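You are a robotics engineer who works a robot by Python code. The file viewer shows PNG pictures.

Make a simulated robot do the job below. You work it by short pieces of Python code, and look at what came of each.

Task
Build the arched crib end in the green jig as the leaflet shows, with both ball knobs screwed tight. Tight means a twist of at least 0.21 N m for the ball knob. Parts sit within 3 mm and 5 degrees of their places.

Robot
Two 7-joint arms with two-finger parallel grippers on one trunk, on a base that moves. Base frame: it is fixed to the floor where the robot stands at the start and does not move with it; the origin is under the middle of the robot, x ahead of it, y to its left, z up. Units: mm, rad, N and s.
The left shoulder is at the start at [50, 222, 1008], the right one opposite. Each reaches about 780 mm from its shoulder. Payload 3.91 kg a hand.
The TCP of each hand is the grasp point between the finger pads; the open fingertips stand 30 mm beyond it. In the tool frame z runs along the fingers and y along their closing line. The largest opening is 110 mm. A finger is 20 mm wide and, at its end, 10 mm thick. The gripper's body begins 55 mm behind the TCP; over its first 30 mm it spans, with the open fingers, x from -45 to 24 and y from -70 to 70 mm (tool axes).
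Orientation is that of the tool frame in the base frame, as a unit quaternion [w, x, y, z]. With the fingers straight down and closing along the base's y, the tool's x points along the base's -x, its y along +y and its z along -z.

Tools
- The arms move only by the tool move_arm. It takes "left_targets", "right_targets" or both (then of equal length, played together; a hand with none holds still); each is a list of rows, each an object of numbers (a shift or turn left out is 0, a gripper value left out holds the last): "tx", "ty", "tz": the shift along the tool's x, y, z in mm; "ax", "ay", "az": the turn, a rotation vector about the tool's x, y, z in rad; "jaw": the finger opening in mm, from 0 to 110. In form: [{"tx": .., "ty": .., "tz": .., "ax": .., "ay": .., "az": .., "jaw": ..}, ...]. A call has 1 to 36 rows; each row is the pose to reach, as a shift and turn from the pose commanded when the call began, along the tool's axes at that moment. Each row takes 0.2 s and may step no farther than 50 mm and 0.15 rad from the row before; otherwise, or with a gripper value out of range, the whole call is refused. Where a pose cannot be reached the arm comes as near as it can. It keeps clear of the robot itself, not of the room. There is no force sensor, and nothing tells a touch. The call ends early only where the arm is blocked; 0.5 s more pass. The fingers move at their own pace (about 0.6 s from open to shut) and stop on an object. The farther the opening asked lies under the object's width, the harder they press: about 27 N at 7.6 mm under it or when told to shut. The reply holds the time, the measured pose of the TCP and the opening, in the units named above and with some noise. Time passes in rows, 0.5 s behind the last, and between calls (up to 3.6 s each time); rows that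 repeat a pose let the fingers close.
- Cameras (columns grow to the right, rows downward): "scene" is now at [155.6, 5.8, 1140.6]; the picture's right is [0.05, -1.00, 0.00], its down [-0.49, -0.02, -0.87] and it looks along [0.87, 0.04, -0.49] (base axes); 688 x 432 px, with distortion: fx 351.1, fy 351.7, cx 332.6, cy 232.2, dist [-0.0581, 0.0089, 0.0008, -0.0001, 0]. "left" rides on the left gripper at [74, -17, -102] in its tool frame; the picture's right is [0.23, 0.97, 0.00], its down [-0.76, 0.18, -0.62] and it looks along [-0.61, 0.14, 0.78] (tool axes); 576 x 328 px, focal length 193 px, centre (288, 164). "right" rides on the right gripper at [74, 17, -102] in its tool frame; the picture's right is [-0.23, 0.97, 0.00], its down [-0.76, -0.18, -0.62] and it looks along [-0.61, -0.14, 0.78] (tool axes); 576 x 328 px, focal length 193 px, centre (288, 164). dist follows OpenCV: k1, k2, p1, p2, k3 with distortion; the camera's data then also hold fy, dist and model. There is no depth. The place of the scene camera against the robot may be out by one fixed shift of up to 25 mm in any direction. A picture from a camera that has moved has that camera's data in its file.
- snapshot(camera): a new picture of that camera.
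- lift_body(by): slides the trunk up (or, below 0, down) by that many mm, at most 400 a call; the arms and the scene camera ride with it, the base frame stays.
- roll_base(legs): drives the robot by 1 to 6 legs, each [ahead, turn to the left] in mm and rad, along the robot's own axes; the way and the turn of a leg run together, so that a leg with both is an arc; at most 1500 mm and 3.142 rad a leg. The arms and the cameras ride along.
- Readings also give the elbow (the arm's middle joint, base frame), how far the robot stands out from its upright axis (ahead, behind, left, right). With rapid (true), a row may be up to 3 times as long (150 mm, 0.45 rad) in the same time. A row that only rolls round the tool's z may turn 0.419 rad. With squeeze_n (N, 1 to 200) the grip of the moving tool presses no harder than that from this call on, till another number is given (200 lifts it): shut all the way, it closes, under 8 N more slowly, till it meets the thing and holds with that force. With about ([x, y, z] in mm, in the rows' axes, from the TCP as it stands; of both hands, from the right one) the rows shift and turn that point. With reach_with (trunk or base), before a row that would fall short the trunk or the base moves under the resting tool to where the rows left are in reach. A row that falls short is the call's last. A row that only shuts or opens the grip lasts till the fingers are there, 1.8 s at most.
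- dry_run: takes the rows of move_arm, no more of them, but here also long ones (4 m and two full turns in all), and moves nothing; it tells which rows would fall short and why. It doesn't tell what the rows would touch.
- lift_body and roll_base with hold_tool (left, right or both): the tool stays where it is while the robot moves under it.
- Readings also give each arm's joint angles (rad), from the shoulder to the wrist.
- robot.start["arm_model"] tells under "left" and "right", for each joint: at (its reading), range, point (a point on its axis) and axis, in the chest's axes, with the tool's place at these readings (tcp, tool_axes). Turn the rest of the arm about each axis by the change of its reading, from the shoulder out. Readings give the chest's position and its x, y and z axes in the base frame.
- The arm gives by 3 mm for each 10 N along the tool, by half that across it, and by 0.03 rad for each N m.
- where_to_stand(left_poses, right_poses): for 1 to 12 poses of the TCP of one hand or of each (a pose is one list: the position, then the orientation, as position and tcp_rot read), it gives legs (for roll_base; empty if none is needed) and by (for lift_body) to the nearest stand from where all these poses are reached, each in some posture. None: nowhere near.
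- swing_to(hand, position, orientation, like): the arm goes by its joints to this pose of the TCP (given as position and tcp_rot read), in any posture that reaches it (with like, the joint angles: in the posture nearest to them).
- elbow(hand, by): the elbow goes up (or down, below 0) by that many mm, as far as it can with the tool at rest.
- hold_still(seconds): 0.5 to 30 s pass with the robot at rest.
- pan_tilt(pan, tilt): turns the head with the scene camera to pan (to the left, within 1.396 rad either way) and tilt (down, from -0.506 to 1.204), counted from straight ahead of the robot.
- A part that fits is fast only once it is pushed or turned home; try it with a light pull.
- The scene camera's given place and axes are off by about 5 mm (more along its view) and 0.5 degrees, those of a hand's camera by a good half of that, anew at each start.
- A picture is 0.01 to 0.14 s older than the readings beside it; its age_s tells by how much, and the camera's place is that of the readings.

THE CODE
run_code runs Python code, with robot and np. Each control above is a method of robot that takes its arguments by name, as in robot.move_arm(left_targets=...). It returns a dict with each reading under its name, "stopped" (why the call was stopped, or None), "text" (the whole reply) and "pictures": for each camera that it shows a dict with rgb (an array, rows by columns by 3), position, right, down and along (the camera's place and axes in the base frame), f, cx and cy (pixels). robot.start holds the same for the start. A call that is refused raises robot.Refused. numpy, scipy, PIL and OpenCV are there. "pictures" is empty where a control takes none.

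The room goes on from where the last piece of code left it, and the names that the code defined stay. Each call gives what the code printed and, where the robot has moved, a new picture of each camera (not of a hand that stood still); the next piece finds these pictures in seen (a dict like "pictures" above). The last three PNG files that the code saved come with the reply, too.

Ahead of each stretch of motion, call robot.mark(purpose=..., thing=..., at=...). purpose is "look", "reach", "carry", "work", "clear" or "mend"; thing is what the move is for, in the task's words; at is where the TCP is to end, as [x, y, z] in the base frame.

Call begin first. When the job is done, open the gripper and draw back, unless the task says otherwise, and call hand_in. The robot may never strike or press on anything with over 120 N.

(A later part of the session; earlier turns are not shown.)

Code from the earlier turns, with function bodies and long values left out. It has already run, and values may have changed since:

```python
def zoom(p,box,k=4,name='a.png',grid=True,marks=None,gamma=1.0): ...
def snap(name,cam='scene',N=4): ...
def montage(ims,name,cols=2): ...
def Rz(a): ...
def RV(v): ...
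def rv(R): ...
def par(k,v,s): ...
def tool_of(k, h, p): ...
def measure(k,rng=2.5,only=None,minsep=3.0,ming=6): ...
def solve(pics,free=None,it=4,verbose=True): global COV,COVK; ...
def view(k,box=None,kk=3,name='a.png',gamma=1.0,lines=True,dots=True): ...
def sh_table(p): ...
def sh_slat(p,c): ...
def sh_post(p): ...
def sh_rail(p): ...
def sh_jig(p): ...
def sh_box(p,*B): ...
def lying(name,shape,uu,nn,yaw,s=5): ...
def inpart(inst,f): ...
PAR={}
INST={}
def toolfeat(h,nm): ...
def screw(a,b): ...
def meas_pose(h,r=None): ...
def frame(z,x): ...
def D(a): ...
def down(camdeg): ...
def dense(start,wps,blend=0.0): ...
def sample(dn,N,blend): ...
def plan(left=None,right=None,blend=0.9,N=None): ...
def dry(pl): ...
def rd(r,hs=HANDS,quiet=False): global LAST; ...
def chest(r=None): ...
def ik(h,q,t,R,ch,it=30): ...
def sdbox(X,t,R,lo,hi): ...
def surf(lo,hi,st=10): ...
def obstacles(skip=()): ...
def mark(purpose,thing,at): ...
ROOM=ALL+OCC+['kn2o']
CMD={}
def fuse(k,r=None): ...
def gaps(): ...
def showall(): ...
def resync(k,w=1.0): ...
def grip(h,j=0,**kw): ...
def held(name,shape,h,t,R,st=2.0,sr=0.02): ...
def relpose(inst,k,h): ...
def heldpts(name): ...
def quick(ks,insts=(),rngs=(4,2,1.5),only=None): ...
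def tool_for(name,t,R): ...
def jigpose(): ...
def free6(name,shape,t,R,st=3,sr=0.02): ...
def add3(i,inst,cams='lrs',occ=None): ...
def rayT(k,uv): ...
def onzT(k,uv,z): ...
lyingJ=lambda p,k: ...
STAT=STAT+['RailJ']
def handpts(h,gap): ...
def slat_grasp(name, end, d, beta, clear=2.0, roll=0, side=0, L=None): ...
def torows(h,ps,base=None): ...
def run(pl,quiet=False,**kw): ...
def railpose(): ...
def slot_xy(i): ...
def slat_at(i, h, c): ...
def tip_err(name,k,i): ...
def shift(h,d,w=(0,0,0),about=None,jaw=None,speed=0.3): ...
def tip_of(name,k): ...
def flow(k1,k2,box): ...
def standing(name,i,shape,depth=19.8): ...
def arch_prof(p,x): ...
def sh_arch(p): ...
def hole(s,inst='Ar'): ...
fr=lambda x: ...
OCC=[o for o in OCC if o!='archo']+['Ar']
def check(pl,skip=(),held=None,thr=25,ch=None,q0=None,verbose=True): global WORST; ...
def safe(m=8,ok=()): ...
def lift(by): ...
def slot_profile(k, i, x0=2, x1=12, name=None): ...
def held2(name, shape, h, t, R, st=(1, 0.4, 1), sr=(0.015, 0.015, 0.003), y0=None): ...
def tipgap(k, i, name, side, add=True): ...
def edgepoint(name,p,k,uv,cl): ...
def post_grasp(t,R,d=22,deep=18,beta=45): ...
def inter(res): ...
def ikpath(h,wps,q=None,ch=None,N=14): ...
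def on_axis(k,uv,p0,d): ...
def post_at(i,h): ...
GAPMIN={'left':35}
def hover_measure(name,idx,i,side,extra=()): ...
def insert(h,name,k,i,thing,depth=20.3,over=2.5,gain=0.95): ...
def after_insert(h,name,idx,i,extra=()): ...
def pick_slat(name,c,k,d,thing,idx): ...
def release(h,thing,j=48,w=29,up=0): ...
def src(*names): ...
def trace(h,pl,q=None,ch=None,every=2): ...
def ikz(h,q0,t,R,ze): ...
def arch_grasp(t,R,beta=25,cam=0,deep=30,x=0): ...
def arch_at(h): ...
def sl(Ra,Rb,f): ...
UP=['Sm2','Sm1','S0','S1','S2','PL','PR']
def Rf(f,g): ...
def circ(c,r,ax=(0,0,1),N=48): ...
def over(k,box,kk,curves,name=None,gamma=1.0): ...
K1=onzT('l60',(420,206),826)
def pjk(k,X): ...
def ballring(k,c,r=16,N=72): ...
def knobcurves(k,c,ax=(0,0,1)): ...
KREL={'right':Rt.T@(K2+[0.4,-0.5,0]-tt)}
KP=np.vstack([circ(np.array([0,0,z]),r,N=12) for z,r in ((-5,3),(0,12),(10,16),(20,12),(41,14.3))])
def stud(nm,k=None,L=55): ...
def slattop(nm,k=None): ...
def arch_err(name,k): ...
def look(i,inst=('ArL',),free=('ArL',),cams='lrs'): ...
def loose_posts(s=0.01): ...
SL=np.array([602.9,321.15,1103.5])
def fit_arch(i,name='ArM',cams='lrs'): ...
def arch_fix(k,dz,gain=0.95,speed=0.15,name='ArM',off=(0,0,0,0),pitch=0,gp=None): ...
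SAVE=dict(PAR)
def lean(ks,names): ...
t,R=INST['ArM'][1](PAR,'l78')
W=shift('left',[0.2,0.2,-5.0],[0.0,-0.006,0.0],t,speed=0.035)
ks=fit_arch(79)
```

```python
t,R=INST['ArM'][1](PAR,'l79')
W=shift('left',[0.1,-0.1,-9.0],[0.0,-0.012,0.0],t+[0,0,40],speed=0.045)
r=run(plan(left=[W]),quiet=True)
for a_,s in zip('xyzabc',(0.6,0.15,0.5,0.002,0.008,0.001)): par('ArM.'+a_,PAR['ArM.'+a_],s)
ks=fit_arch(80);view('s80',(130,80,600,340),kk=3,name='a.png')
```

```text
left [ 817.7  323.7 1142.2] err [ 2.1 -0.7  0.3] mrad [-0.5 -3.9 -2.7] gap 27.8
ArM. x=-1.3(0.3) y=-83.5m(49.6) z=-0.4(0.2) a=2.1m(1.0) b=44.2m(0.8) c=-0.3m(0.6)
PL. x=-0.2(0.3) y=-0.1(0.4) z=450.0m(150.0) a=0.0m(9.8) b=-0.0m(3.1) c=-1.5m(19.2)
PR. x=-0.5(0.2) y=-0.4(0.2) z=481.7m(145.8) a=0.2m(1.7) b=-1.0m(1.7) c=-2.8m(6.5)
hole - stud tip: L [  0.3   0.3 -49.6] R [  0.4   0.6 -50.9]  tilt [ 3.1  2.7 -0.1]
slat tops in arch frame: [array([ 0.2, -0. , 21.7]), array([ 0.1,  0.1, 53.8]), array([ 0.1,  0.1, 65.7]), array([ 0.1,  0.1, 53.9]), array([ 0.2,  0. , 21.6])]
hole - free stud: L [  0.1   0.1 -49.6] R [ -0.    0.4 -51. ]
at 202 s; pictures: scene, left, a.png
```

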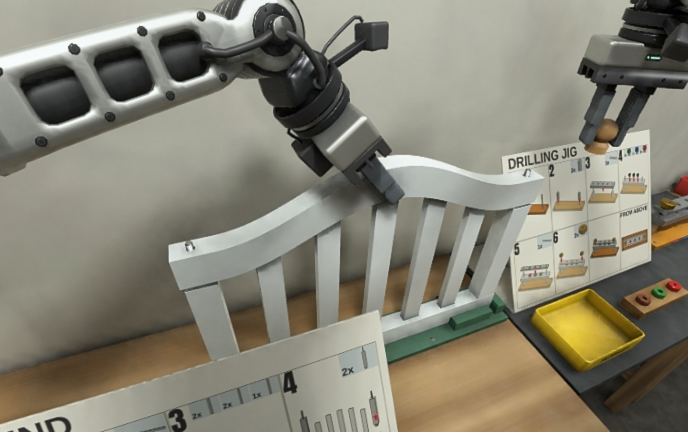

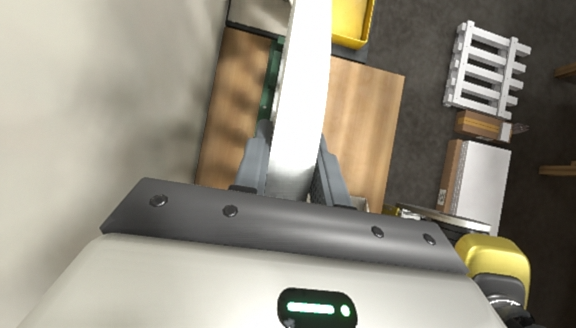

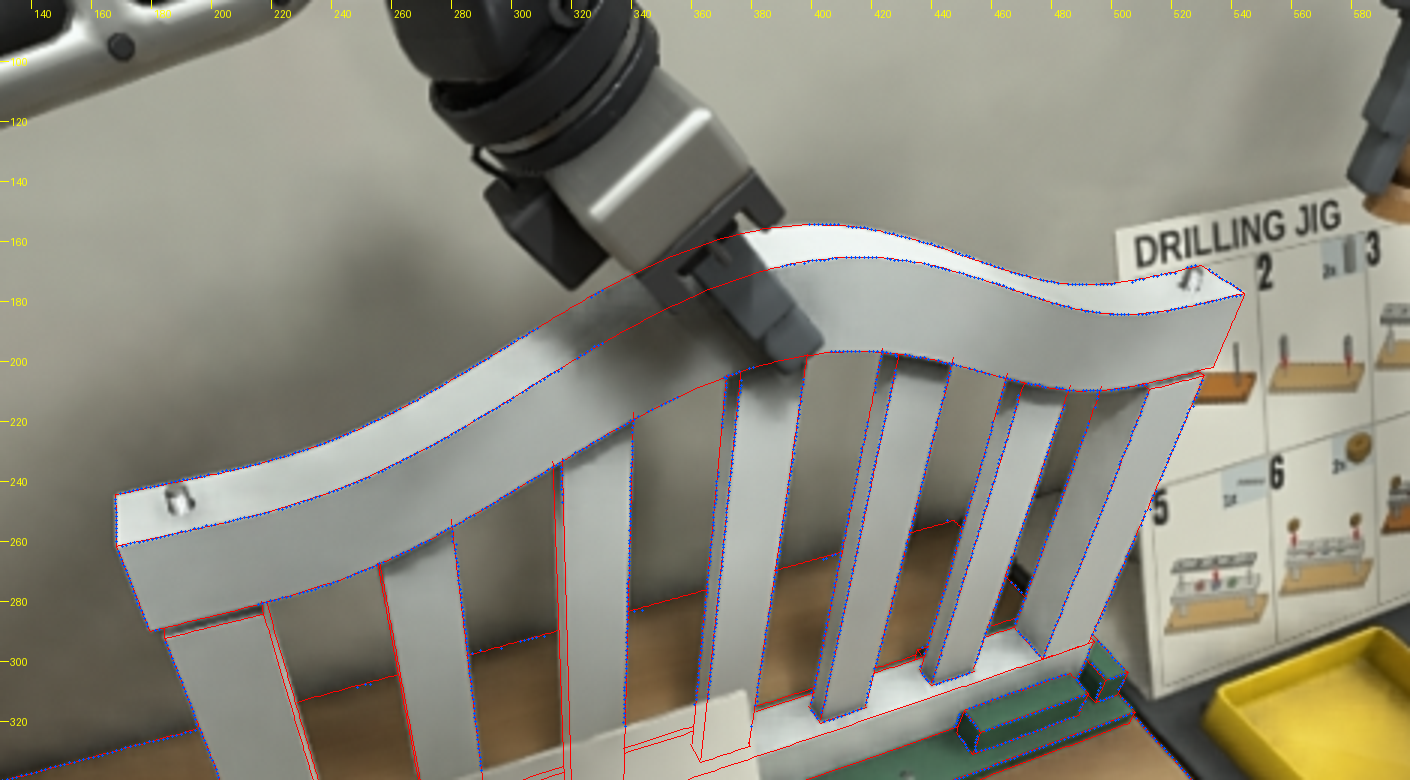

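```python
W=shift('left',[-0.3,0.2,-9.0],speed=0.06)
r=run(plan(left=[W]),quiet=True)
for a_,s in zip('xyzabc',(0.6,0.15,0.8,0.002,0.01,0.001)): par('ArM.'+a_,PAR['ArM.'+a_],s)
ks=fit_arch(81);zoom('s81',(140,140,580,340),k=3,name='a.png');zoom('r81',(300,0,480,110),k=6,name='b.png')
```

```text
left [ 816.5  323.5 1136.9] err [ 1.2 -1.1  4. ] mrad [ 0.1 -8.7 -3.5] gap 27.8
ArM. x=-0.9(0.3) y=-119.5m(49.8) z=-0.7(0.2) a=2.1m(1.0) b=45.1m(0.8) c=-0.4m(0.6)
PL. x=-0.2(0.3) y=-0.1(0.4) z=450.0m(150.0) a=0.3m(9.8) b=-1.4m(3.1) c=-2.4m(19.2)
PR. x=-0.6(0.2) y=-0.4(0.2) z=484.6m(145.9) a=2.1m(1.7) b=-2.3m(1.7) c=-3.2m(6.5)
hole - stud tip: L [  0.9  -0.1 -54.8] R [  1.1   0.9 -54.2]  tilt [ 2.9 -1.5  0.6]
slat tops in arch frame: [array([ 0. ,  0.5, 26.6]), array([ 0.1,  0.5, 58.3]), array([ 0.1,  0.5, 69.9]), array([ 0.1,  0.4, 57.8]), array([ 0. ,  0.3, 25.2])]
hole - free stud: L [  0.3  -0.4 -54.8] R [  0.2   0.2 -54.2]
at 204 s; pictures: scene, left, a.png, b.png
```

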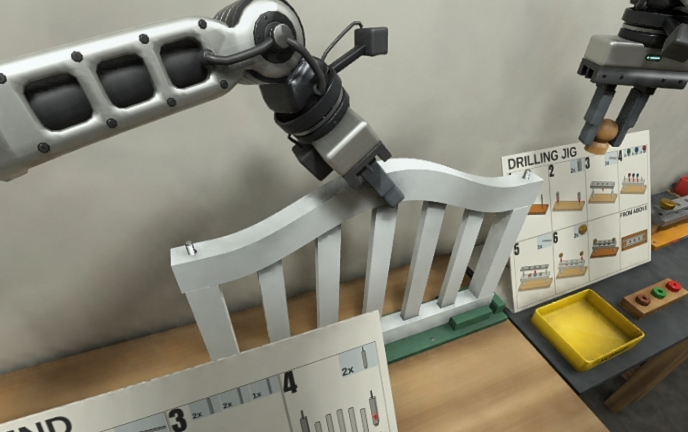

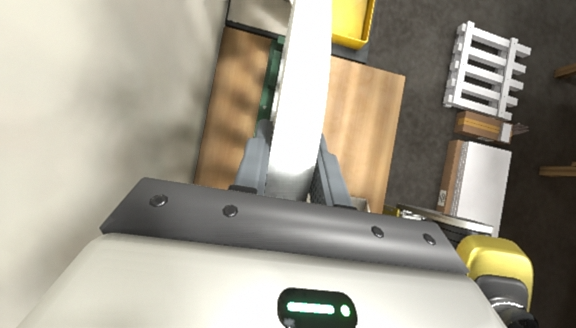

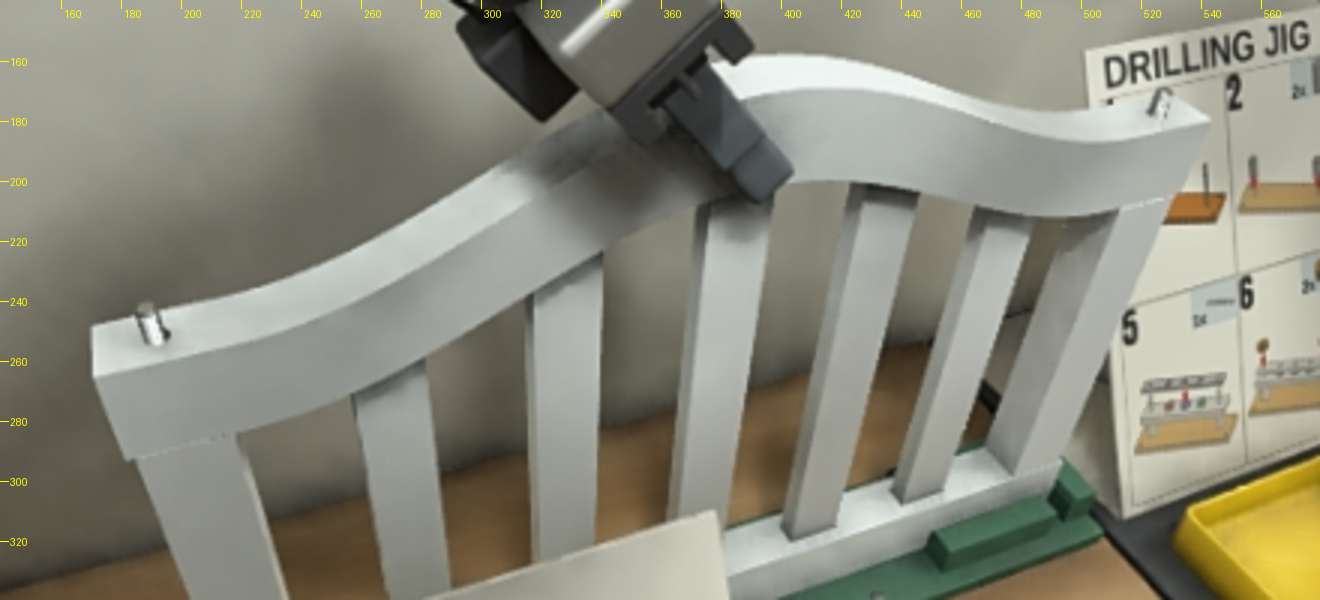

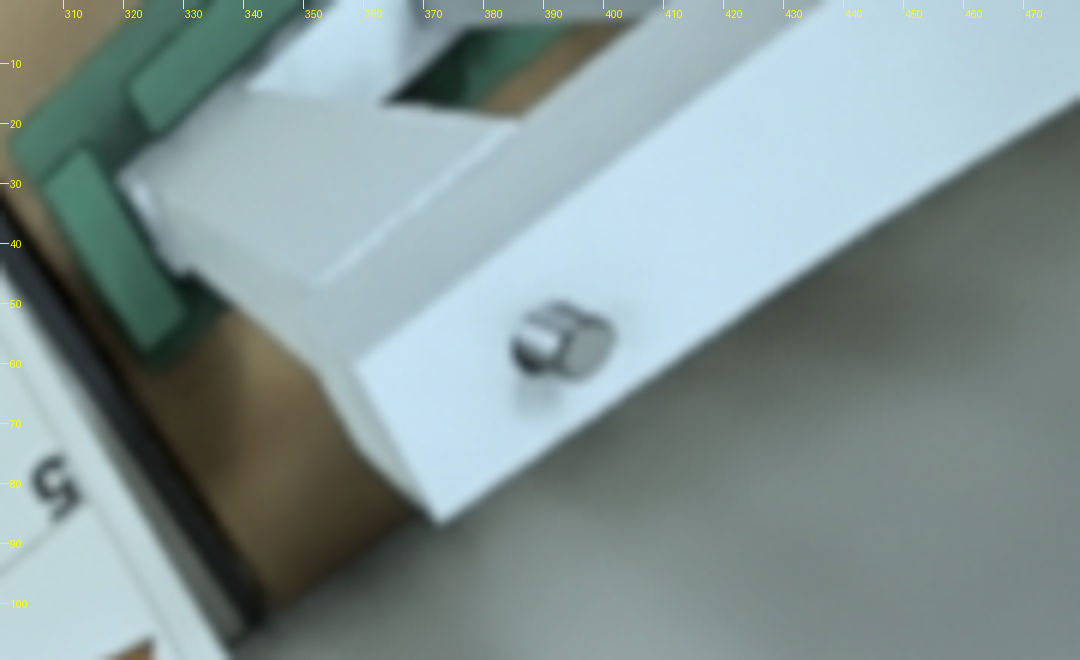

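```python
t_,R_=INST['ArM'][1](PAR,'l81')
r=release('left','arch',j=50,w=28,up=3.0);GAPMIN['left']=0
free6('Top',('arch',),t_,R_,st=2,sr=0.01);STAT.append('Top');ROOM.append('Top')
for c,h in (('l','left'),('r','right'),('s','scene')): snap(c+'82',h)
loose_posts();ks=add3(82,STAT);quick(ks,['Top','PL','PR'],(3,2,1.5));arch_err('Top',None)
tT,RT=INST['Top'][1](PAR,None)
def studtip(s,L=12.8,k=None):
    t,R=INST['Top'][1](PAR,k);return t+R@[s*PAR['arch.hx'],0,PAR['arch.t6']+L]
print(studtip(1),studtip(-1))
montage([over('r82',(375,40,415,72),20,[pjk('r82',circ(studtip(1),3.2,N=16)),pjk('r82',circ(studtip(1,0),4.5,N=16))]),over('s82',(175,232,205,262),20,[pjk('s82',circ(studtip(-1),3.2,N=16)),pjk('s82',circ(studtip(-1,0),4.5,N=16))])],'a.png')
```

```text
left [ 815.5  323.3 1135.5] err [ 0.2 -1.3 -0.4] mrad [-1.4 -3.7 -0.1] gap 49.9
fit: {'l82': (51, 0.38), 'r82': (45, 0.8), 's82': (188, 0.45)}
l82. x=-0.4(0.3) y=1.0(0.2) z=-0.3(0.2) a=-0.9m(0.5) b=-0.6m(0.7) c=1.1m(0.6)
r82. x=-1.0(0.2) y=1.4(0.2) z=-1.3(0.3) a=1.6m(0.6) b=1.5m(0.6) c=0.2m(0.8)
s82. x=0.2(0.2) y=-0.7(0.3) z=0.6(0.4) a=-0.7m(0.5) b=-0.8m(0.4) c=-0.7m(0.4)
Top. x=0.0(0.1) y=0.2(0.2) z=0.3(0.2) a=-2.6m(1.3) b=1.1m(0.7) c=1.5m(0.7)
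PL. x=-0.1(0.3) y=-0.1(0.4) z=450.0m(150.0) a=0.2m(9.8) b=-1.0m(3.1) c=-1.2m(19.2)
PR. x=-0.6(0.2) y=-0.4(0.2) z=478.6m(145.6) a=0.3m(1.7) b=-1.6m(1.7) c=-2.3m(6.6)
hole - stud tip: L [  0.8  -0.4 -54.3] R [  0.9   0.9 -54.2]  tilt [ 0.4 -0.3  2.1]
slat tops in arch frame: [array([-0.1,  0.5, 26.2]), array([-0. ,  0.3, 57.9]), array([-0. ,  0.2, 69.7]), array([-0. ,  0. , 57.6]), array([-0.1, -0.2, 25.1])]
[1059.5  325.6 1104.5] [ 603.3  320.5 1104.3]
at 205 s; pictures: scene, left, a.png
```

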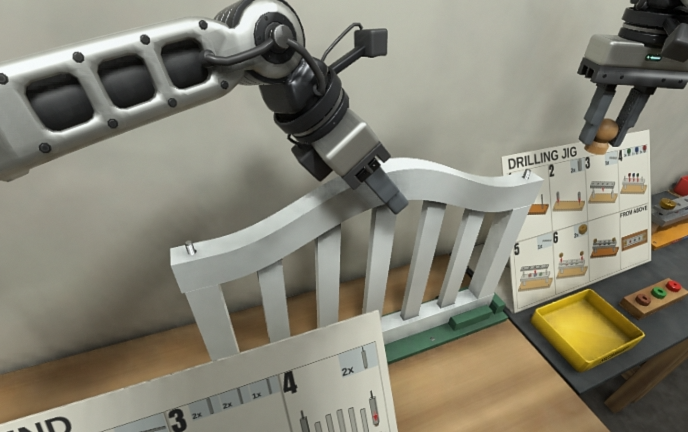

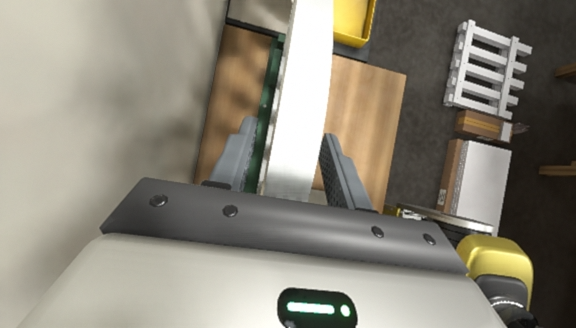

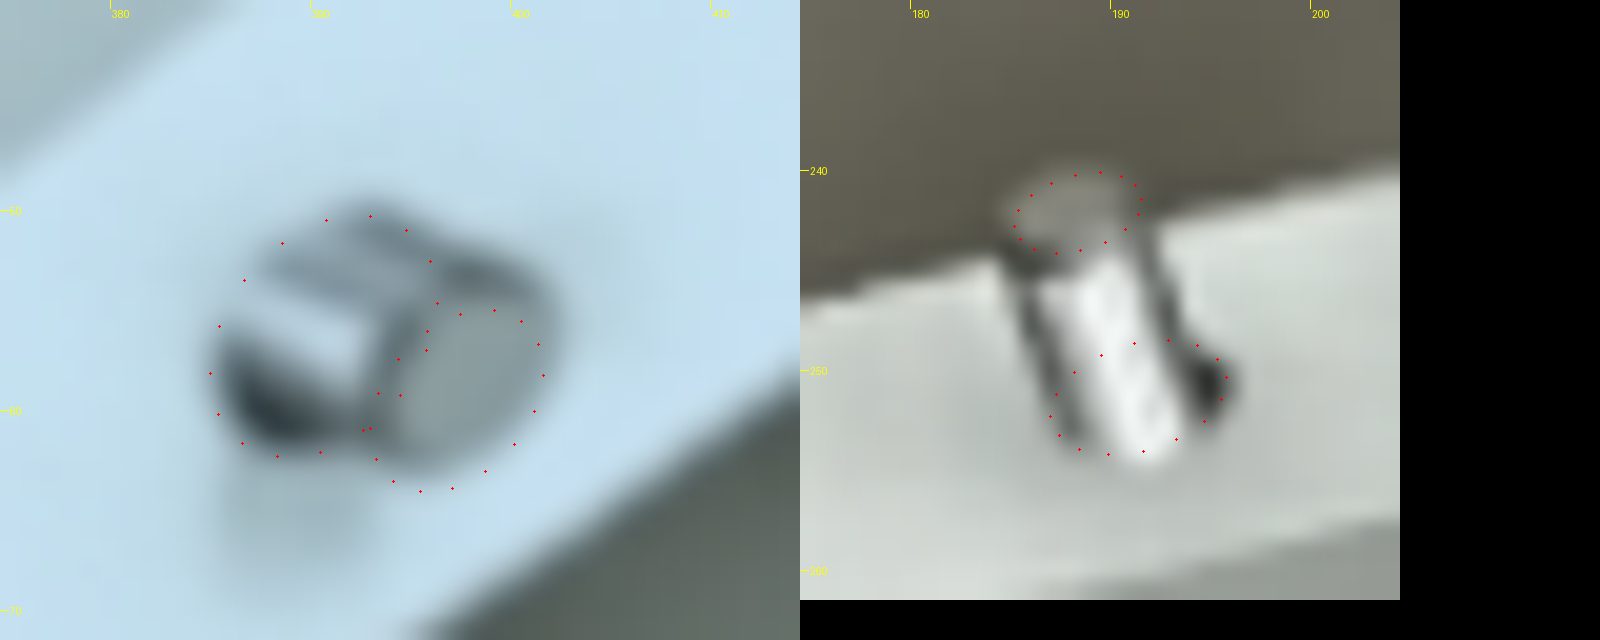

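```python
TIPR=onzT('r82',(398.0,58.6),1104.3);TIPL=np.array([602.8,320.5,1104.3]);print(TIPR)
def knob_of(k,h):
    t,R=tool_of(k,h,PAR);return t+R@KREL[h],-R[:,2]
def knobcurves(k,c,ax=(0,0,1)):
    ax=np.array(ax,float);return [ballring(k,c,15.4,36),pjk(k,circ(c-31*ax,14.1,ax,32))]
c,ax=knob_of('r82','right');print(c,ax)
montage([over('r82',(255,100,325,175),9,knobcurves('r82',c,ax)),over('s82',(570,105,635,165),11,knobcurves('s82',c,ax))],'a.png')
tl,Rl=CMD['left'];t0,R0=CMD['right']
for cam in (-105,-112,-120):
    sv=CMD['right'];pl=plan(right=[(TIPR+[20,0,62],down(cam),0,0.6),(TIPR+[0,0,49],down(cam),0,0.3),(TIPR+[0,0,28],down(cam),0,0.3)]);check(pl,thr=20);dry(pl)
for cam in (0,45,90):
    Rg=down(cam)
    WL=[(tl-Rl[:,2]*55,Rl,50,0.7),(np.array([600,290,1210.]),sl(Rl,Rg,0.2),50,1),(np.array([330,215,1160.]),sl(Rl,Rg,0.7),50,1),(np.array([235,135,1020.]),Rg,50,1),(K1+[0,0,70],Rg,50,1),(K1+[0,0,10],Rg,50,1)]
    check(plan(left=WL),thr=40)
```

```text
[1058.8  325.3 1104.3]
[1153.4  305.  1160.1] [-0. -0.  1.]
right rows 8 ikerr 0.001 end q [1.47, 1.14, -1.13, 1.34, -1.7, 1.9, -2.71] elbow [1085.3   52.8 1230.7] reach 484 | J4 max 1.34 J6 max 1.98 J7 -2.85..-2.71
   near: {'fing-PR': (10.4, 7.0), 'fing-Top': (11.0, 7.0)}
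dry: every row is in reach
right rows 8 ikerr 0.001 end q [1.47, 1.13, -1.12, 1.34, -1.7, 1.9, -2.59] elbow [1085.2   52.9 1230.3] reach 484 | J4 max 1.34 J6 max 1.98 J7 -2.84..-2.59
   near: {'fing-PR': (10.2, 7.0), 'fing-Top': (10.9, 7.0)}
dry: every row is in reach
right rows 8 ikerr 0.001 end q [1.47, 1.13, -1.12, 1.34, -1.7, 1.91, -2.45] elbow [1085.2   53.1 1229.9] reach 484 | J4 max 1.34 J6 max 1.99 J7 -2.82..-2.45
   near: {'fing-PR': (9.8, 7.0), 'fing-Top': (11.0, 7.0)}
dry: every row is in reach
left rows 22 ikerr 0.001 end q [1.21, 1.47, -2.02, 2.07, -2.07, 0.91, -0.78] elbow [  84.2  -44.7 1210.7] reach 332 | J4 max 2.33 J6 max 1.68 J7 -0.93..-0.32
   near: {'fing-kn1o': (6.8, 19.5), 'fing-Top': (9.2, 0.0), 'fing-tab': (11.0, 21.0), 'fing-S0': (17.6, 0.0), 'hous-Top': (33.4, 0.0)}
left rows 22 ikerr 0.001 end q [1.29, 1.46, -2.11, 2.07, -2.07, 0.9, 0.01] elbow [  84.4  -42.7 1212.6] reach 332 | J4 max 2.33 J6 max 1.63 J7 -0.39..0.01
   near: {'fing-kn1o': (-0.4, 21.0), 'fing-Top': (9.2, 0.0), 'fing-tab': (11.0, 21.0), 'fing-S0': (17.6, 0.0), 'hous-Top': (33.4, 0.0)}
left rows 22 ikerr 0.001 end q [1.37, 1.46, -2.19, 2.07, -2.07, 0.89, 0.81] elbow [  84.6  -40.6 1214.5] reach 332 | J4 max 2.34 J6 max 1.59 J7 -0.39..0.81
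   near: {'fing-kn1o': (4.8, 20.0), 'fing-Top': (9.2, 0.0), 'fing-tab': (11.0, 21.0), 'fing-S0': (17.6, 0.0), 'hous-Top': (33.4, 0.0)}
at 205 s; pictures: scene, a.png
```

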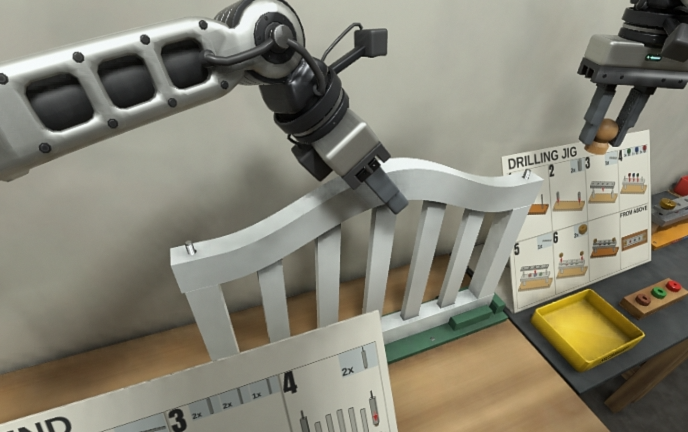

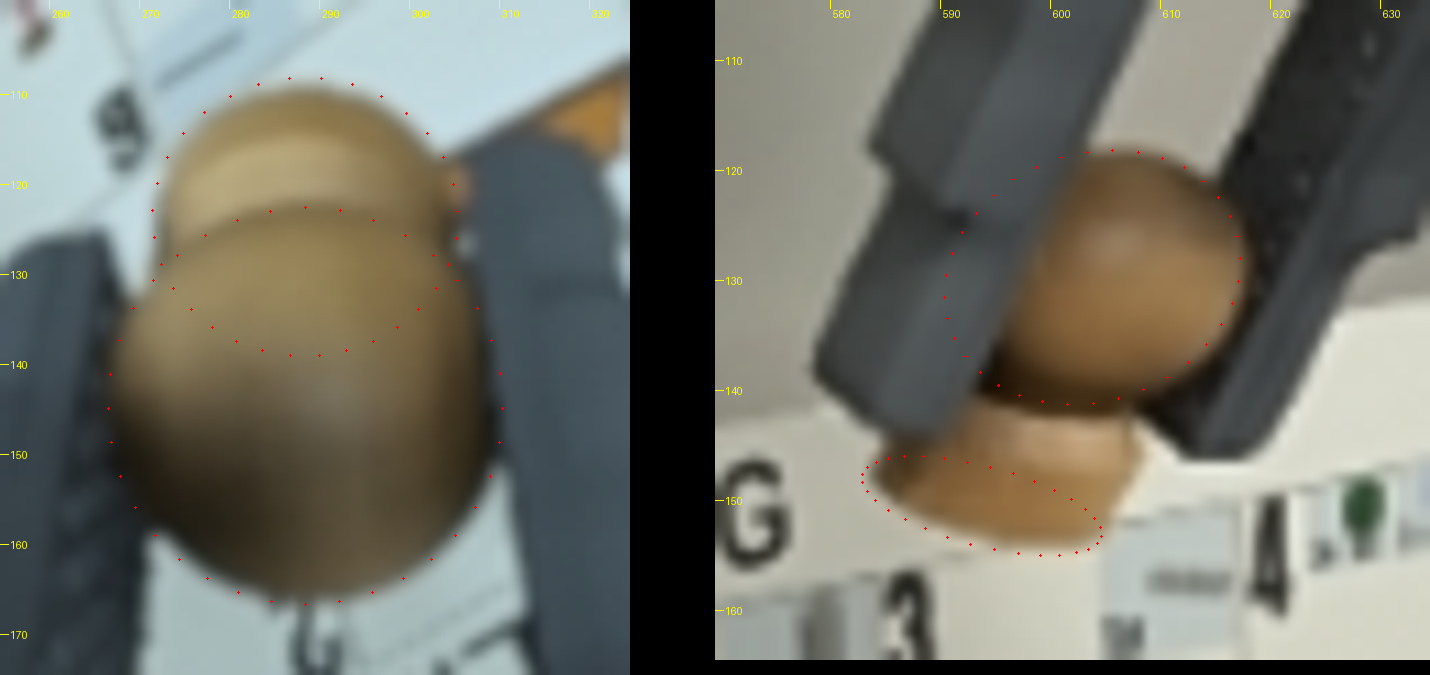

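```python
KH=30.3   # ball centre over the knob's base
def tcp_for_knob(h,base,R): return base+[0,0,KH]-R@KREL[h]
Rg=down(90);Rr=down(-102)
hR=tcp_for_knob('right',TIPR+[0,0,6],Rr)
WL=[(tl-Rl[:,2]*55,Rl,50,0.7),(np.array([600,295,1215.]),sl(Rl,Rg,0.2),50,1),(np.array([320,225,1170.]),sl(Rl,Rg,0.7),50,1),(np.array([235,135,1020.]),Rg,50,1),(K1+[0,0,62],Rg,50,0.8)]
WR=[(hR+[30,-5,14],Rr,0,0.5),(hR,Rr,0,0.2)]
pl=plan(left=WL,right=WR);res=check(pl,held={'right':KP},thr=40);gi=inter(res)
if dry(pl) and safe(8,ok=['held-PR']):
    mark('carry','ball knob 2 (left hand goes to ball knob 1)',hR)
    r=run(pl)
    ks=look(83,(),('Top',));c,ax=knob_of('r83','right');print('base-tip',c-KH*ax-TIPR,ax*1000,studtip(1))
    K1b=K1.copy()
    montage([over('r83',(250,80,330,175),7,knobcurves('r83',c,ax)+[pjk('r83',circ(TIPR,3.2,N=12))]),over('s83',(505,130,570,195),10,knobcurves('s83',c,ax)+[pjk('s83',circ(TIPR,3.2,N=12))]),over('l83',(250,80,330,160),7,knobcurves('l83',K1))],'a.png',cols=3)
```

```text
left rows 22 ikerr 0.001 end q [1.46, 1.59, -2.1, 2.2, -1.98, 1.06, 0.72] elbow [  80.5  -76.1 1224.6] reach 302 | J4 max 2.33 J6 max 1.62 J7 -0.39..0.72
   near: {'fing-Top': (9.2, 0.0), 'fing-kn1o': (14.8, 21.0), 'fing-S0': (17.6, 0.0), 'hous-Top': (33.3, 0.0)}
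right rows 22 ikerr 0.000 end q [1.52, 1.12, -1.12, 1.31, -1.7, 1.95, -2.77] elbow [1082.8   57.4 1236.9] reach 488 | J4 max 1.31 J6 max 1.98 J7 -2.87..-2.77
   near: {'held-PR': (10.4, 18.0), 'held-Top': (18.7, 21.0), 'fing-PR': (20.3, 19.5), 'fing-Top': (29.4, 21.0)}
between the arms: (265.5, 'cam', 'cam', 0.0)
dry: every row is in reach
t 210.1 chest [ 601.4 -137.5 1230.4]
left [231.6 121.3 885.2] err [ 1.9 -1.6 -2.8] mrad [ 0.4 -6.3 -4. ] gap 49.9 elbow [  81.5  -75.8 1217.7] q [1.41, 1.6, -2.04, 2.21, -1.97, 1.07, 0.7]
right [1059.4  325.6 1153.3] err [0.7 0.1 2.3] mrad [ 5.6 -2.2 -2.9] gap 28.4 elbow [1083.8   54.9 1247.6] q [1.62, 1.13, -1.25, 1.31, -1.65, 1.92, -2.76]
fit: {'l83': (6, 0.32), 'r83': (88, 0.47), 's83': (205, 0.41)}
l83. x=-0.0(0.3) y=-0.2(0.3) z=1.3(0.3) a=1.0m(0.8) b=0.9m(0.8) c=-0.6m(0.8)
r83. x=-0.9(0.1) y=0.5(0.2) z=0.3(0.2) a=1.4m(0.5) b=2.0m(0.6) c=0.7m(0.6)
s83. x=0.0(0.2) y=-0.4(0.2) z=0.5(0.4) a=-0.7m(0.5) b=-0.9m(0.4) c=-1.5m(0.4)
Top. x=0.3(0.1) y=0.5(0.1) z=0.0(0.2) a=-2.0m(1.0) b=0.8m(0.8) c=0.0m(0.8)
base-tip [-0.3 -0.1  8.4] [  -1.    -5.9 1000. ] [1059.7  325.6 1104.4]
at 210 s; pictures: scene, right, left, a.png
```

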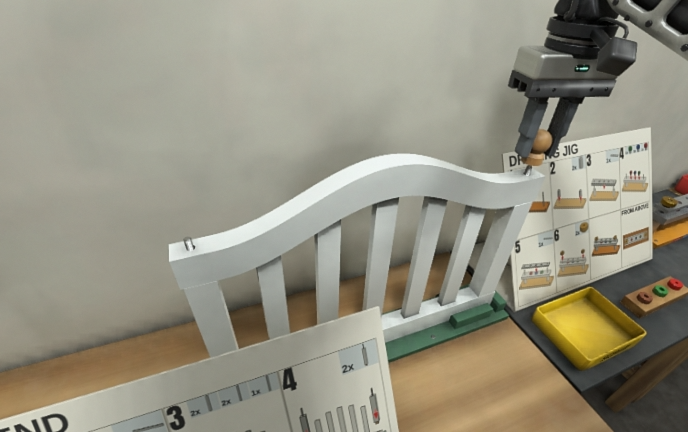

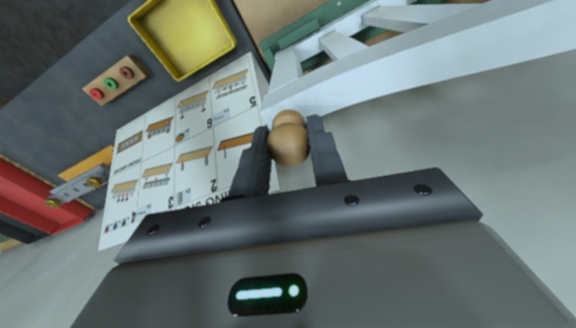

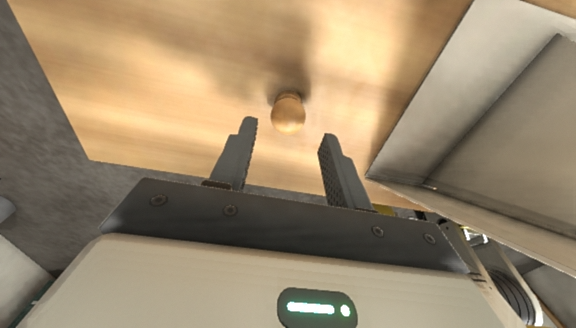

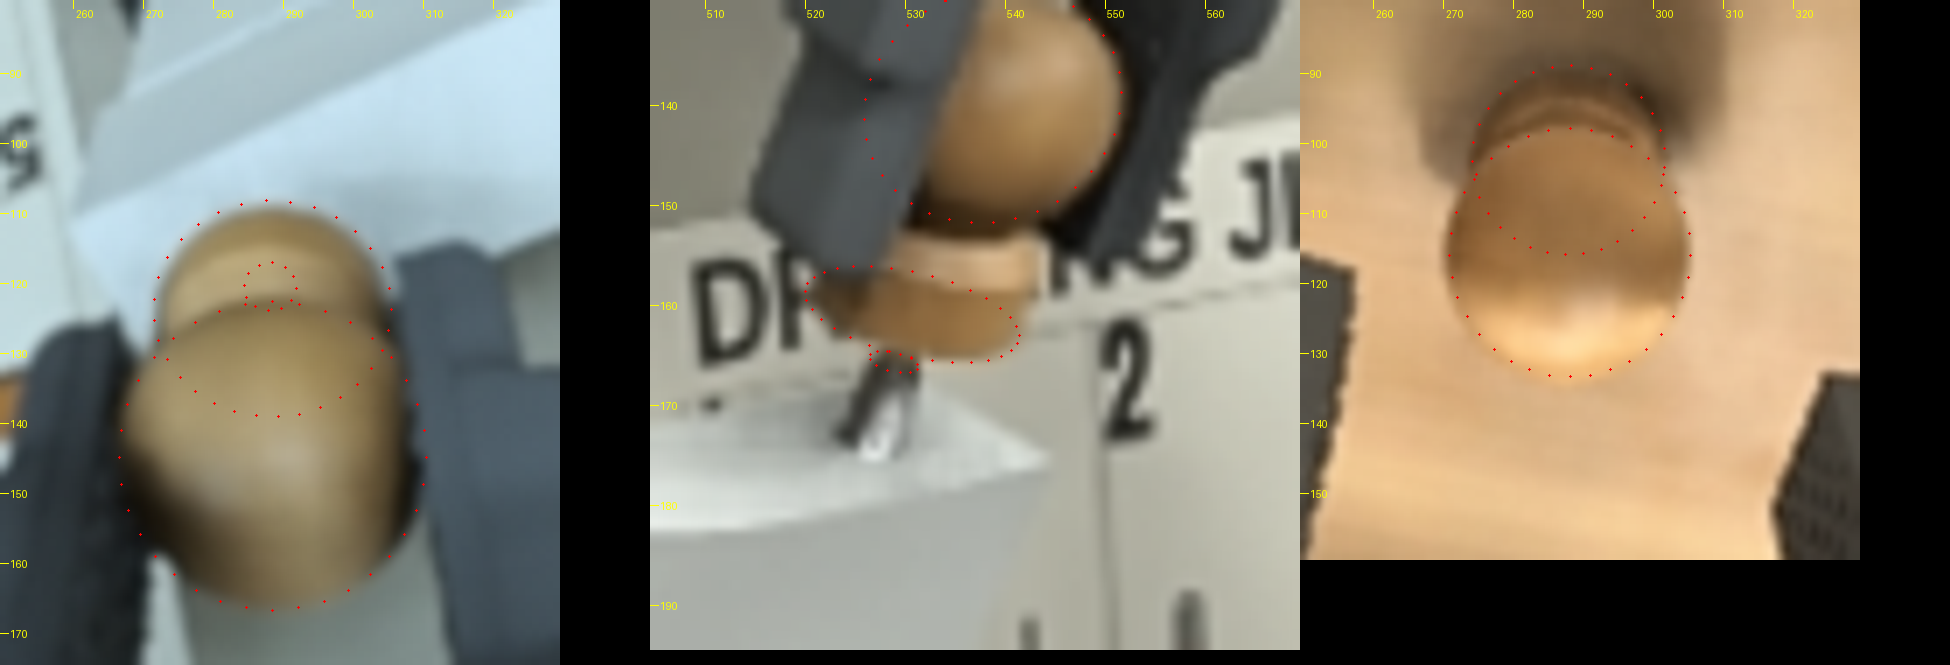

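```python
tt,Rt=tool_of('l83','left',PAR);dd=tt-CMD['left'][0];da=rv(Rt@CMD['left'][1].T);print(dd,da*1000)
tg=K1+[0,0,10]-0.7*dd*[1,1,0.7];Rg2=RV(-0.5*da)@Rg
WRr=shift('right',[0.4,0.0,-12.0],[-0.004,0.001,0],CMD['right'][0]-[0,0,41],speed=0.08)
pl=plan(left=[(tg,Rg2,48,0.35)],right=[WRr]);res=check(pl,thr=20)
if safe(3):
    mark('work','ball knob 2 (onto its stud; left hand grips ball knob 1)',WRr[0])
    r=run(pl);r=grip('left')
    ks=look(84,(),('Top',));c,ax=knob_of('r84','right');print('base-tip',c-KH*ax-TIPR,ax*1000,studtip(1))
    tt,Rt=tool_of('l84','left',PAR);KREL['left']=Rt.T@(K1-tt);print(KREL)
    montage([over('r84',(250,80,330,175),7,knobcurves('r84',c,ax)),over('s84',(505,130,570,195),10,knobcurves('s84',c,ax)),over('l84',(250,90,330,180),7,knobcurves('l84',K1))],'a.png',cols=3)
```

```text
[ 1.  -2.7 -1.8] [-1.1 -5.6 -2.4]
left rows 5 ikerr 0.000 end q [1.33, 1.48, -2.12, 2.09, -2.06, 0.92, 0.79] elbow [  84.6  -45.4 1209.4] reach 330 | J4 max 2.20 J6 max 1.06 J7 0.71..0.79
   near: {'fing-kn1o': (4.5, 4.0), 'fing-tab': (11.7, 4.0)}
right rows 5 ikerr 0.000 end q [1.59, 1.14, -1.26, 1.32, -1.64, 1.89, -2.76] elbow [1086.3   53.3 1239.8] reach 487 | J4 max 1.32 J6 max 1.92 J7 -2.76..-2.76
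   near: {'fing-PR': (11.6, 4.0), 'fing-Top': (17.7, 4.0)}
t 211.3 chest [ 601.4 -137.5 1230.4]
left [231.2 123.4 835. ] err [ 2.1 -1.4 -1.9] mrad [-0.1 -0.9 -7.1] gap 48.1 elbow [  83.9  -45.4 1206.6] q [1.31, 1.48, -2.1, 2.09, -2.07, 0.92, 0.79]
right [1059.9  325.6 1141. ] err [ 0.7 -0.1  2. ] mrad [ 7.7 -2.5 -2.9] gap 28.4 elbow [1086.9   54.2 1242.1] q [1.6, 1.14, -1.26, 1.33, -1.65, 1.89, -2.76]
left [231.1 123.5 835.1] err [ 2.1 -1.3 -1.8] mrad [-0.1 -0.9 -7.1] gap 29.3
fit: {'l84': (4, 0.59), 'r84': (87, 0.46), 's84': (201, 0.43)}
l84. x=-0.2(0.4) y=-0.2(0.4) z=0.4(0.3) a=-1.4m(0.9) b=0.5m(0.9) c=-0.2m(0.9)
r84. x=0.3(0.1) y=-0.4(0.2) z=-0.2(0.2) a=3.1m(0.5) b=0.2m(0.6) c=0.2m(0.6)
s84. x=0.0(0.2) y=-0.4(0.2) z=0.6(0.4) a=-0.7m(0.5) b=-0.9m(0.4) c=-1.5m(0.4)
Top. x=0.3(0.1) y=0.6(0.1) z=0.0(0.2) a=-2.7m(1.0) b=1.0m(0.9) c=0.4m(0.9)
base-tip [-0.1  0.3 -3.5] [  -1.1   -5.4 1000. ] [1059.7  325.7 1104.3]
{'right': array([ 0.3, -0.1, 10.4]), 'left': array([ 0.9, -1.7, 11. ])}
at 212 s; pictures: scene, right, left, a.png
```

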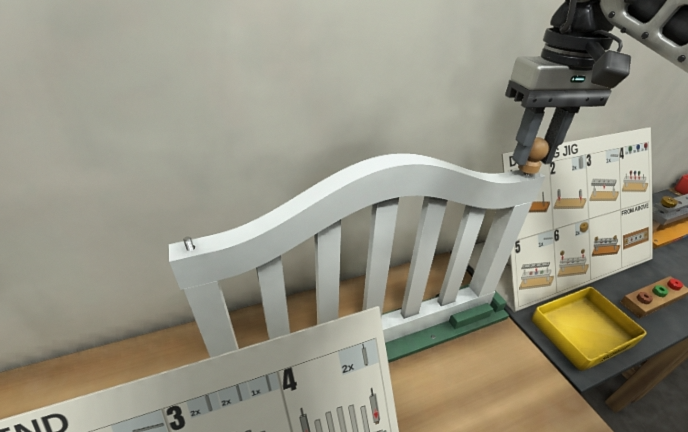

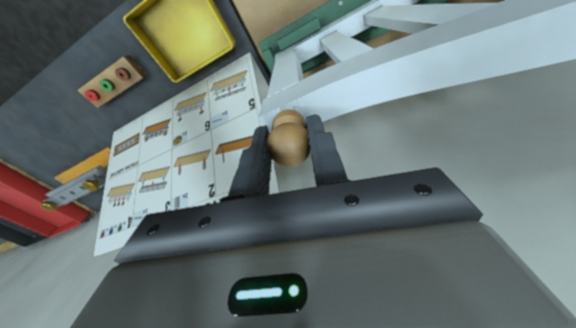

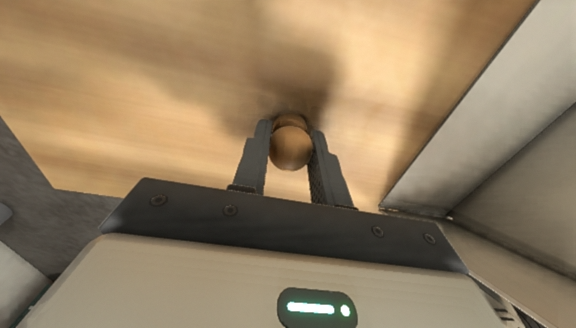

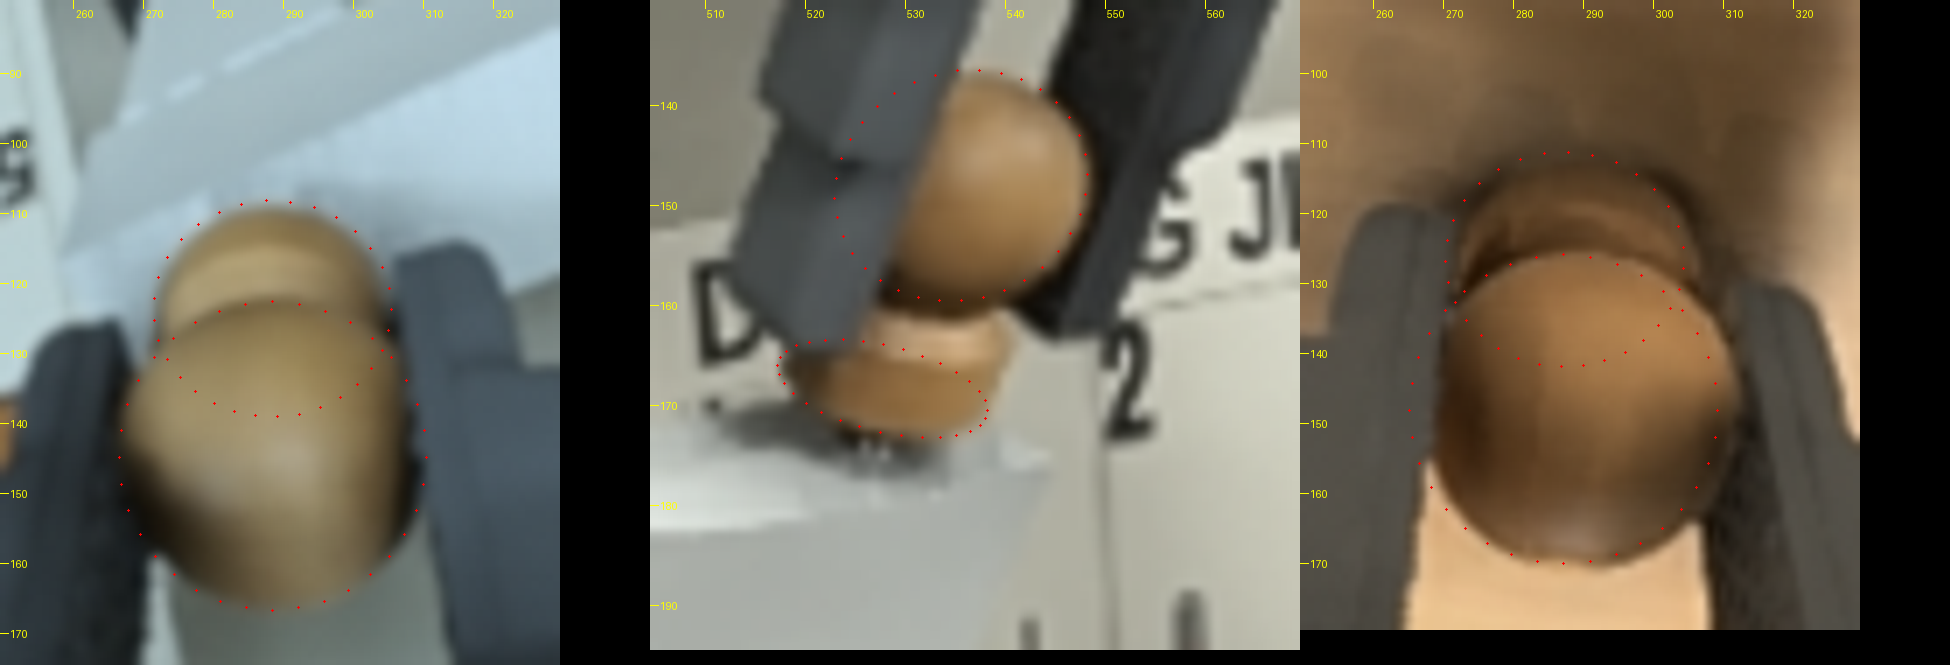

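```python
KREL['left']=np.array([0.7,-0.2,11.0]);GAPMIN['left']=29;ROOM.remove('kn1o');OCC.remove('kn1o')
tl,Rl=CMD['left']
for cam in (180,):
    Rh=down(cam);hL=tcp_for_knob('left',TIPL+[0,0,8],Rh)
    def Rc(f): return Rz(D(cam-90)*f)@Rl
    WL=[(tl+[0,3,70],Rl,0,0.8),(np.array([245,160,1080.]),Rc(0.15),0,1),(np.array([380,260,1185.]),Rc(0.55),0,1),(hL+[-40,-8,22],Rh,0,0.9),(hL,Rh,0,0.3)]
    WRr=shift('right',[0,0,-3.5],speed=0.05)
    pl=plan(left=WL,right=[WRr]);res=check(pl,held={'left':KP},thr=40);gi=inter(res);ok=dry(pl)
    ps=[pl['left'][i] for i in range(0,len(pl['left']),3)]+[pl['left'][-1]]
    for extra in (0.15,0.3):
        print(extra,robot.dry_run(left_targets=torows('left',ps+[(hL,Rz(extra)@Rh,0)]))['text'][:200])
```

```text
left rows 21 ikerr 0.001 end q [1.88, 0.19, -1.63, 1.37, -1.27, 1.63, 2.76] elbow [ 344.6  195.2 1320.7] reach 479 | J4 max 2.31 J6 max 1.80 J7 0.70..2.76
   near: {'held-PL': (13.0, 20.0), 'held-tab': (15.6, 0.0), 'held-Top': (21.8, 20.0), 'fing-PL': (23.1, 20.0), 'fing-tab': (26.6, 0.0), 'fing-Top': (32.8, 20.0)}
right rows 21 ikerr 0.001 end q [1.59, 1.14, -1.26, 1.33, -1.64, 1.89, -2.76] elbow [1086.6   52.6 1238.6] reach 486 | J4 max 1.33 J6 max 1.89 J7 -2.76..-2.76
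   near: {'fing-PR': (10.4, 19.0), 'fing-Top': (14.3, 20.0)}
between the arms: (349.2, 'hous', 'cam', 20.0)
dry: every row is in reach
0.15 every row is in reach
0.3 every row is in reach
at 212 s; pictures: scene
```

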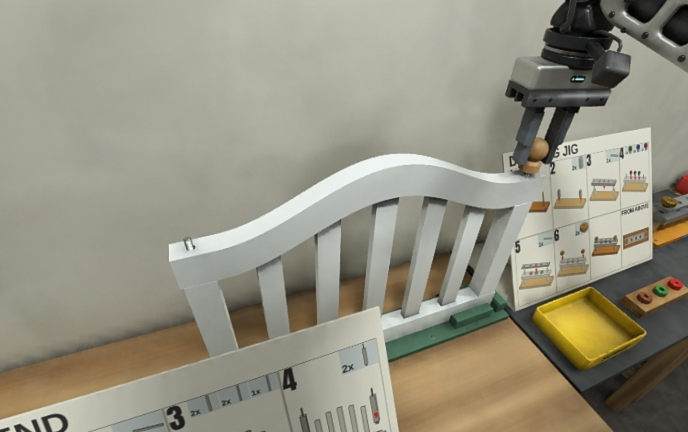

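```python
if ok and safe(10):
    mark('carry','ball knob 1 (right hand seats ball knob 2 on its thread)',hL)
    r=run(pl)
    ks=look(85,(),('Top',))
    def knobs(i,name='a.png'):
        ims=[]
        for h,T,box in (('right',TIPR,(505,130,570,195)),('left',TIPL,(150,165,225,265))):
            k=h[0]+str(i);c,ax=knob_of(k,h);print(h,'base-tip',c-KH*ax-T,'axis',ax[:2]*1000)
            ims+=[over(k,(250,90,330,180),6,knobcurves(k,c,ax)),over(f's{i}',box,8 if h=='right' else 6,knobcurves(f's{i}',c,ax))]
        print('arch holes',studtip(-1),studtip(1));montage(ims,name,cols=4)
    knobs(85)
```

```text
t 216.8 chest [ 600.7 -138.1 1231.6]
left [ 604.1  320.1 1153.3] err [ 0.6 -0.6 -0.3] mrad [-4.2 -4.7 -4.5] gap 29.2 elbow [ 345.7  194.2 1321.5] q [1.89, 0.19, -1.64, 1.37, -1.26, 1.62, 2.75]
right [1059.2  324.9 1136.9] err [ 0.1 -0.8  1.4] mrad [ 7.7 -2.5 -2.9] gap 28.4 elbow [1088.    49.5 1244.2] q [1.58, 1.15, -1.26, 1.33, -1.64, 1.88, -2.75]
fit: {'l85': (29, 0.62), 'r85': (85, 0.48), 's85': (202, 0.55)}
l85. x=0.2(0.2) y=1.1(0.2) z=0.4(0.4) a=-1.0m(0.6) b=-0.7m(0.7) c=-1.8m(0.7)
r85. x=-0.8(0.1) y=0.4(0.1) z=-0.5(0.2) a=2.5m(0.5) b=-0.3m(0.6) c=1.4m(0.6)
s85. x=0.4(0.2) y=-0.5(0.2) z=0.5(0.4) a=-0.7m(0.5) b=-0.4m(0.4) c=-1.3m(0.4)
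Top. x=0.1(0.1) y=0.5(0.1) z=0.1(0.2) a=-3.2m(0.9) b=2.0m(0.7) c=1.3m(0.6)
right base-tip [-0.1 -0.2 -7.1] axis [ 0.2 -5.3]
left base-tip [-0.2 -0.6  8.6] axis [-4.5  4. ]
arch holes [ 603.4  320.9 1104.4] [1059.6  325.9 1104.2]
at 217 s; pictures: scene, right, left
```

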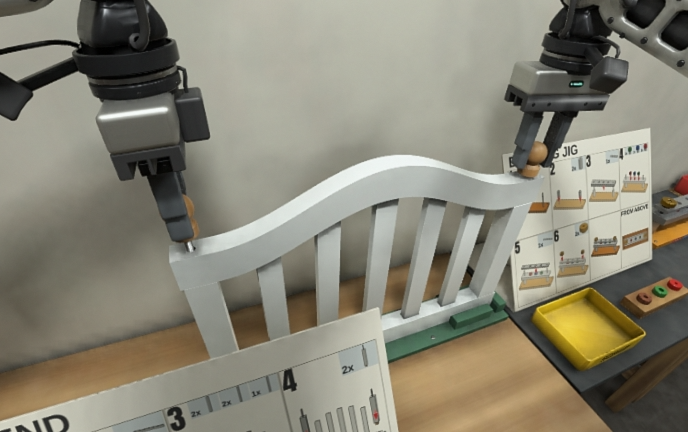

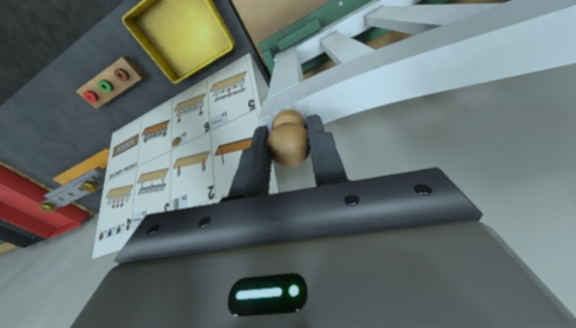

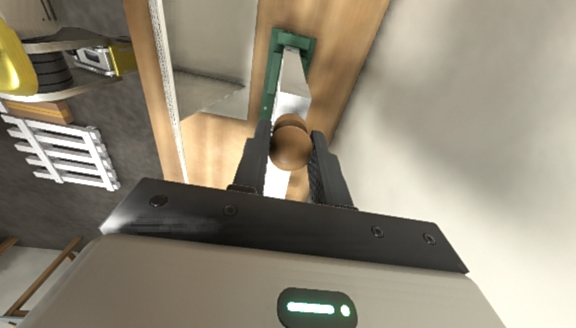

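```python
knobs(85,'k85.png')
print([l for l in LAST['text'].split('\n') if 'allow' in l])
```

```text
right base-tip [-0.1 -0.2 -7.1] axis [ 0.2 -5.3]
left base-tip [-0.2 -0.6  8.6] axis [-4.5  4. ]
arch holes [ 603.4  320.9 1104.4] [1059.6  325.9 1104.2]
["left joints allow a turn about the tool's z of: [5.76, -0.698]", "right joints allow a turn about the tool's z of: [5.76, -0.175]"]
at 217 s; pictures: none, as the robot has not moved
```

```python
def knobs(i,name='a.png'):
    ims=[];out={}
    for h,T,box in (('right',TIPR,(500,130,575,195)),('left',TIPL,(140,180,230,265))):
        k=h[0]+str(i);c,ax=knob_of(k,h);print(h,'base-tip',c-KH*ax-T,'axis',ax[:2]*1000);out[h]=(c-KH*ax-T,ax)
        ims+=[over(k,(245,95,335,175),7,knobcurves(k,c,ax)),over(f's{i}',box,8 if h=='right' else 6,knobcurves(f's{i}',c,ax))]
    print('arch holes',studtip(-1),studtip(1));montage(ims,name,cols=2);return out
o=knobs(85)
```

```text
right base-tip [-0.1 -0.2 -7.1] axis [ 0.2 -5.3]
left base-tip [-0.2 -0.6  8.6] axis [-4.5  4. ]
arch holes [ 603.4  320.9 1104.4] [1059.6  325.9 1104.2]
at 217 s; pictures: a.png
```

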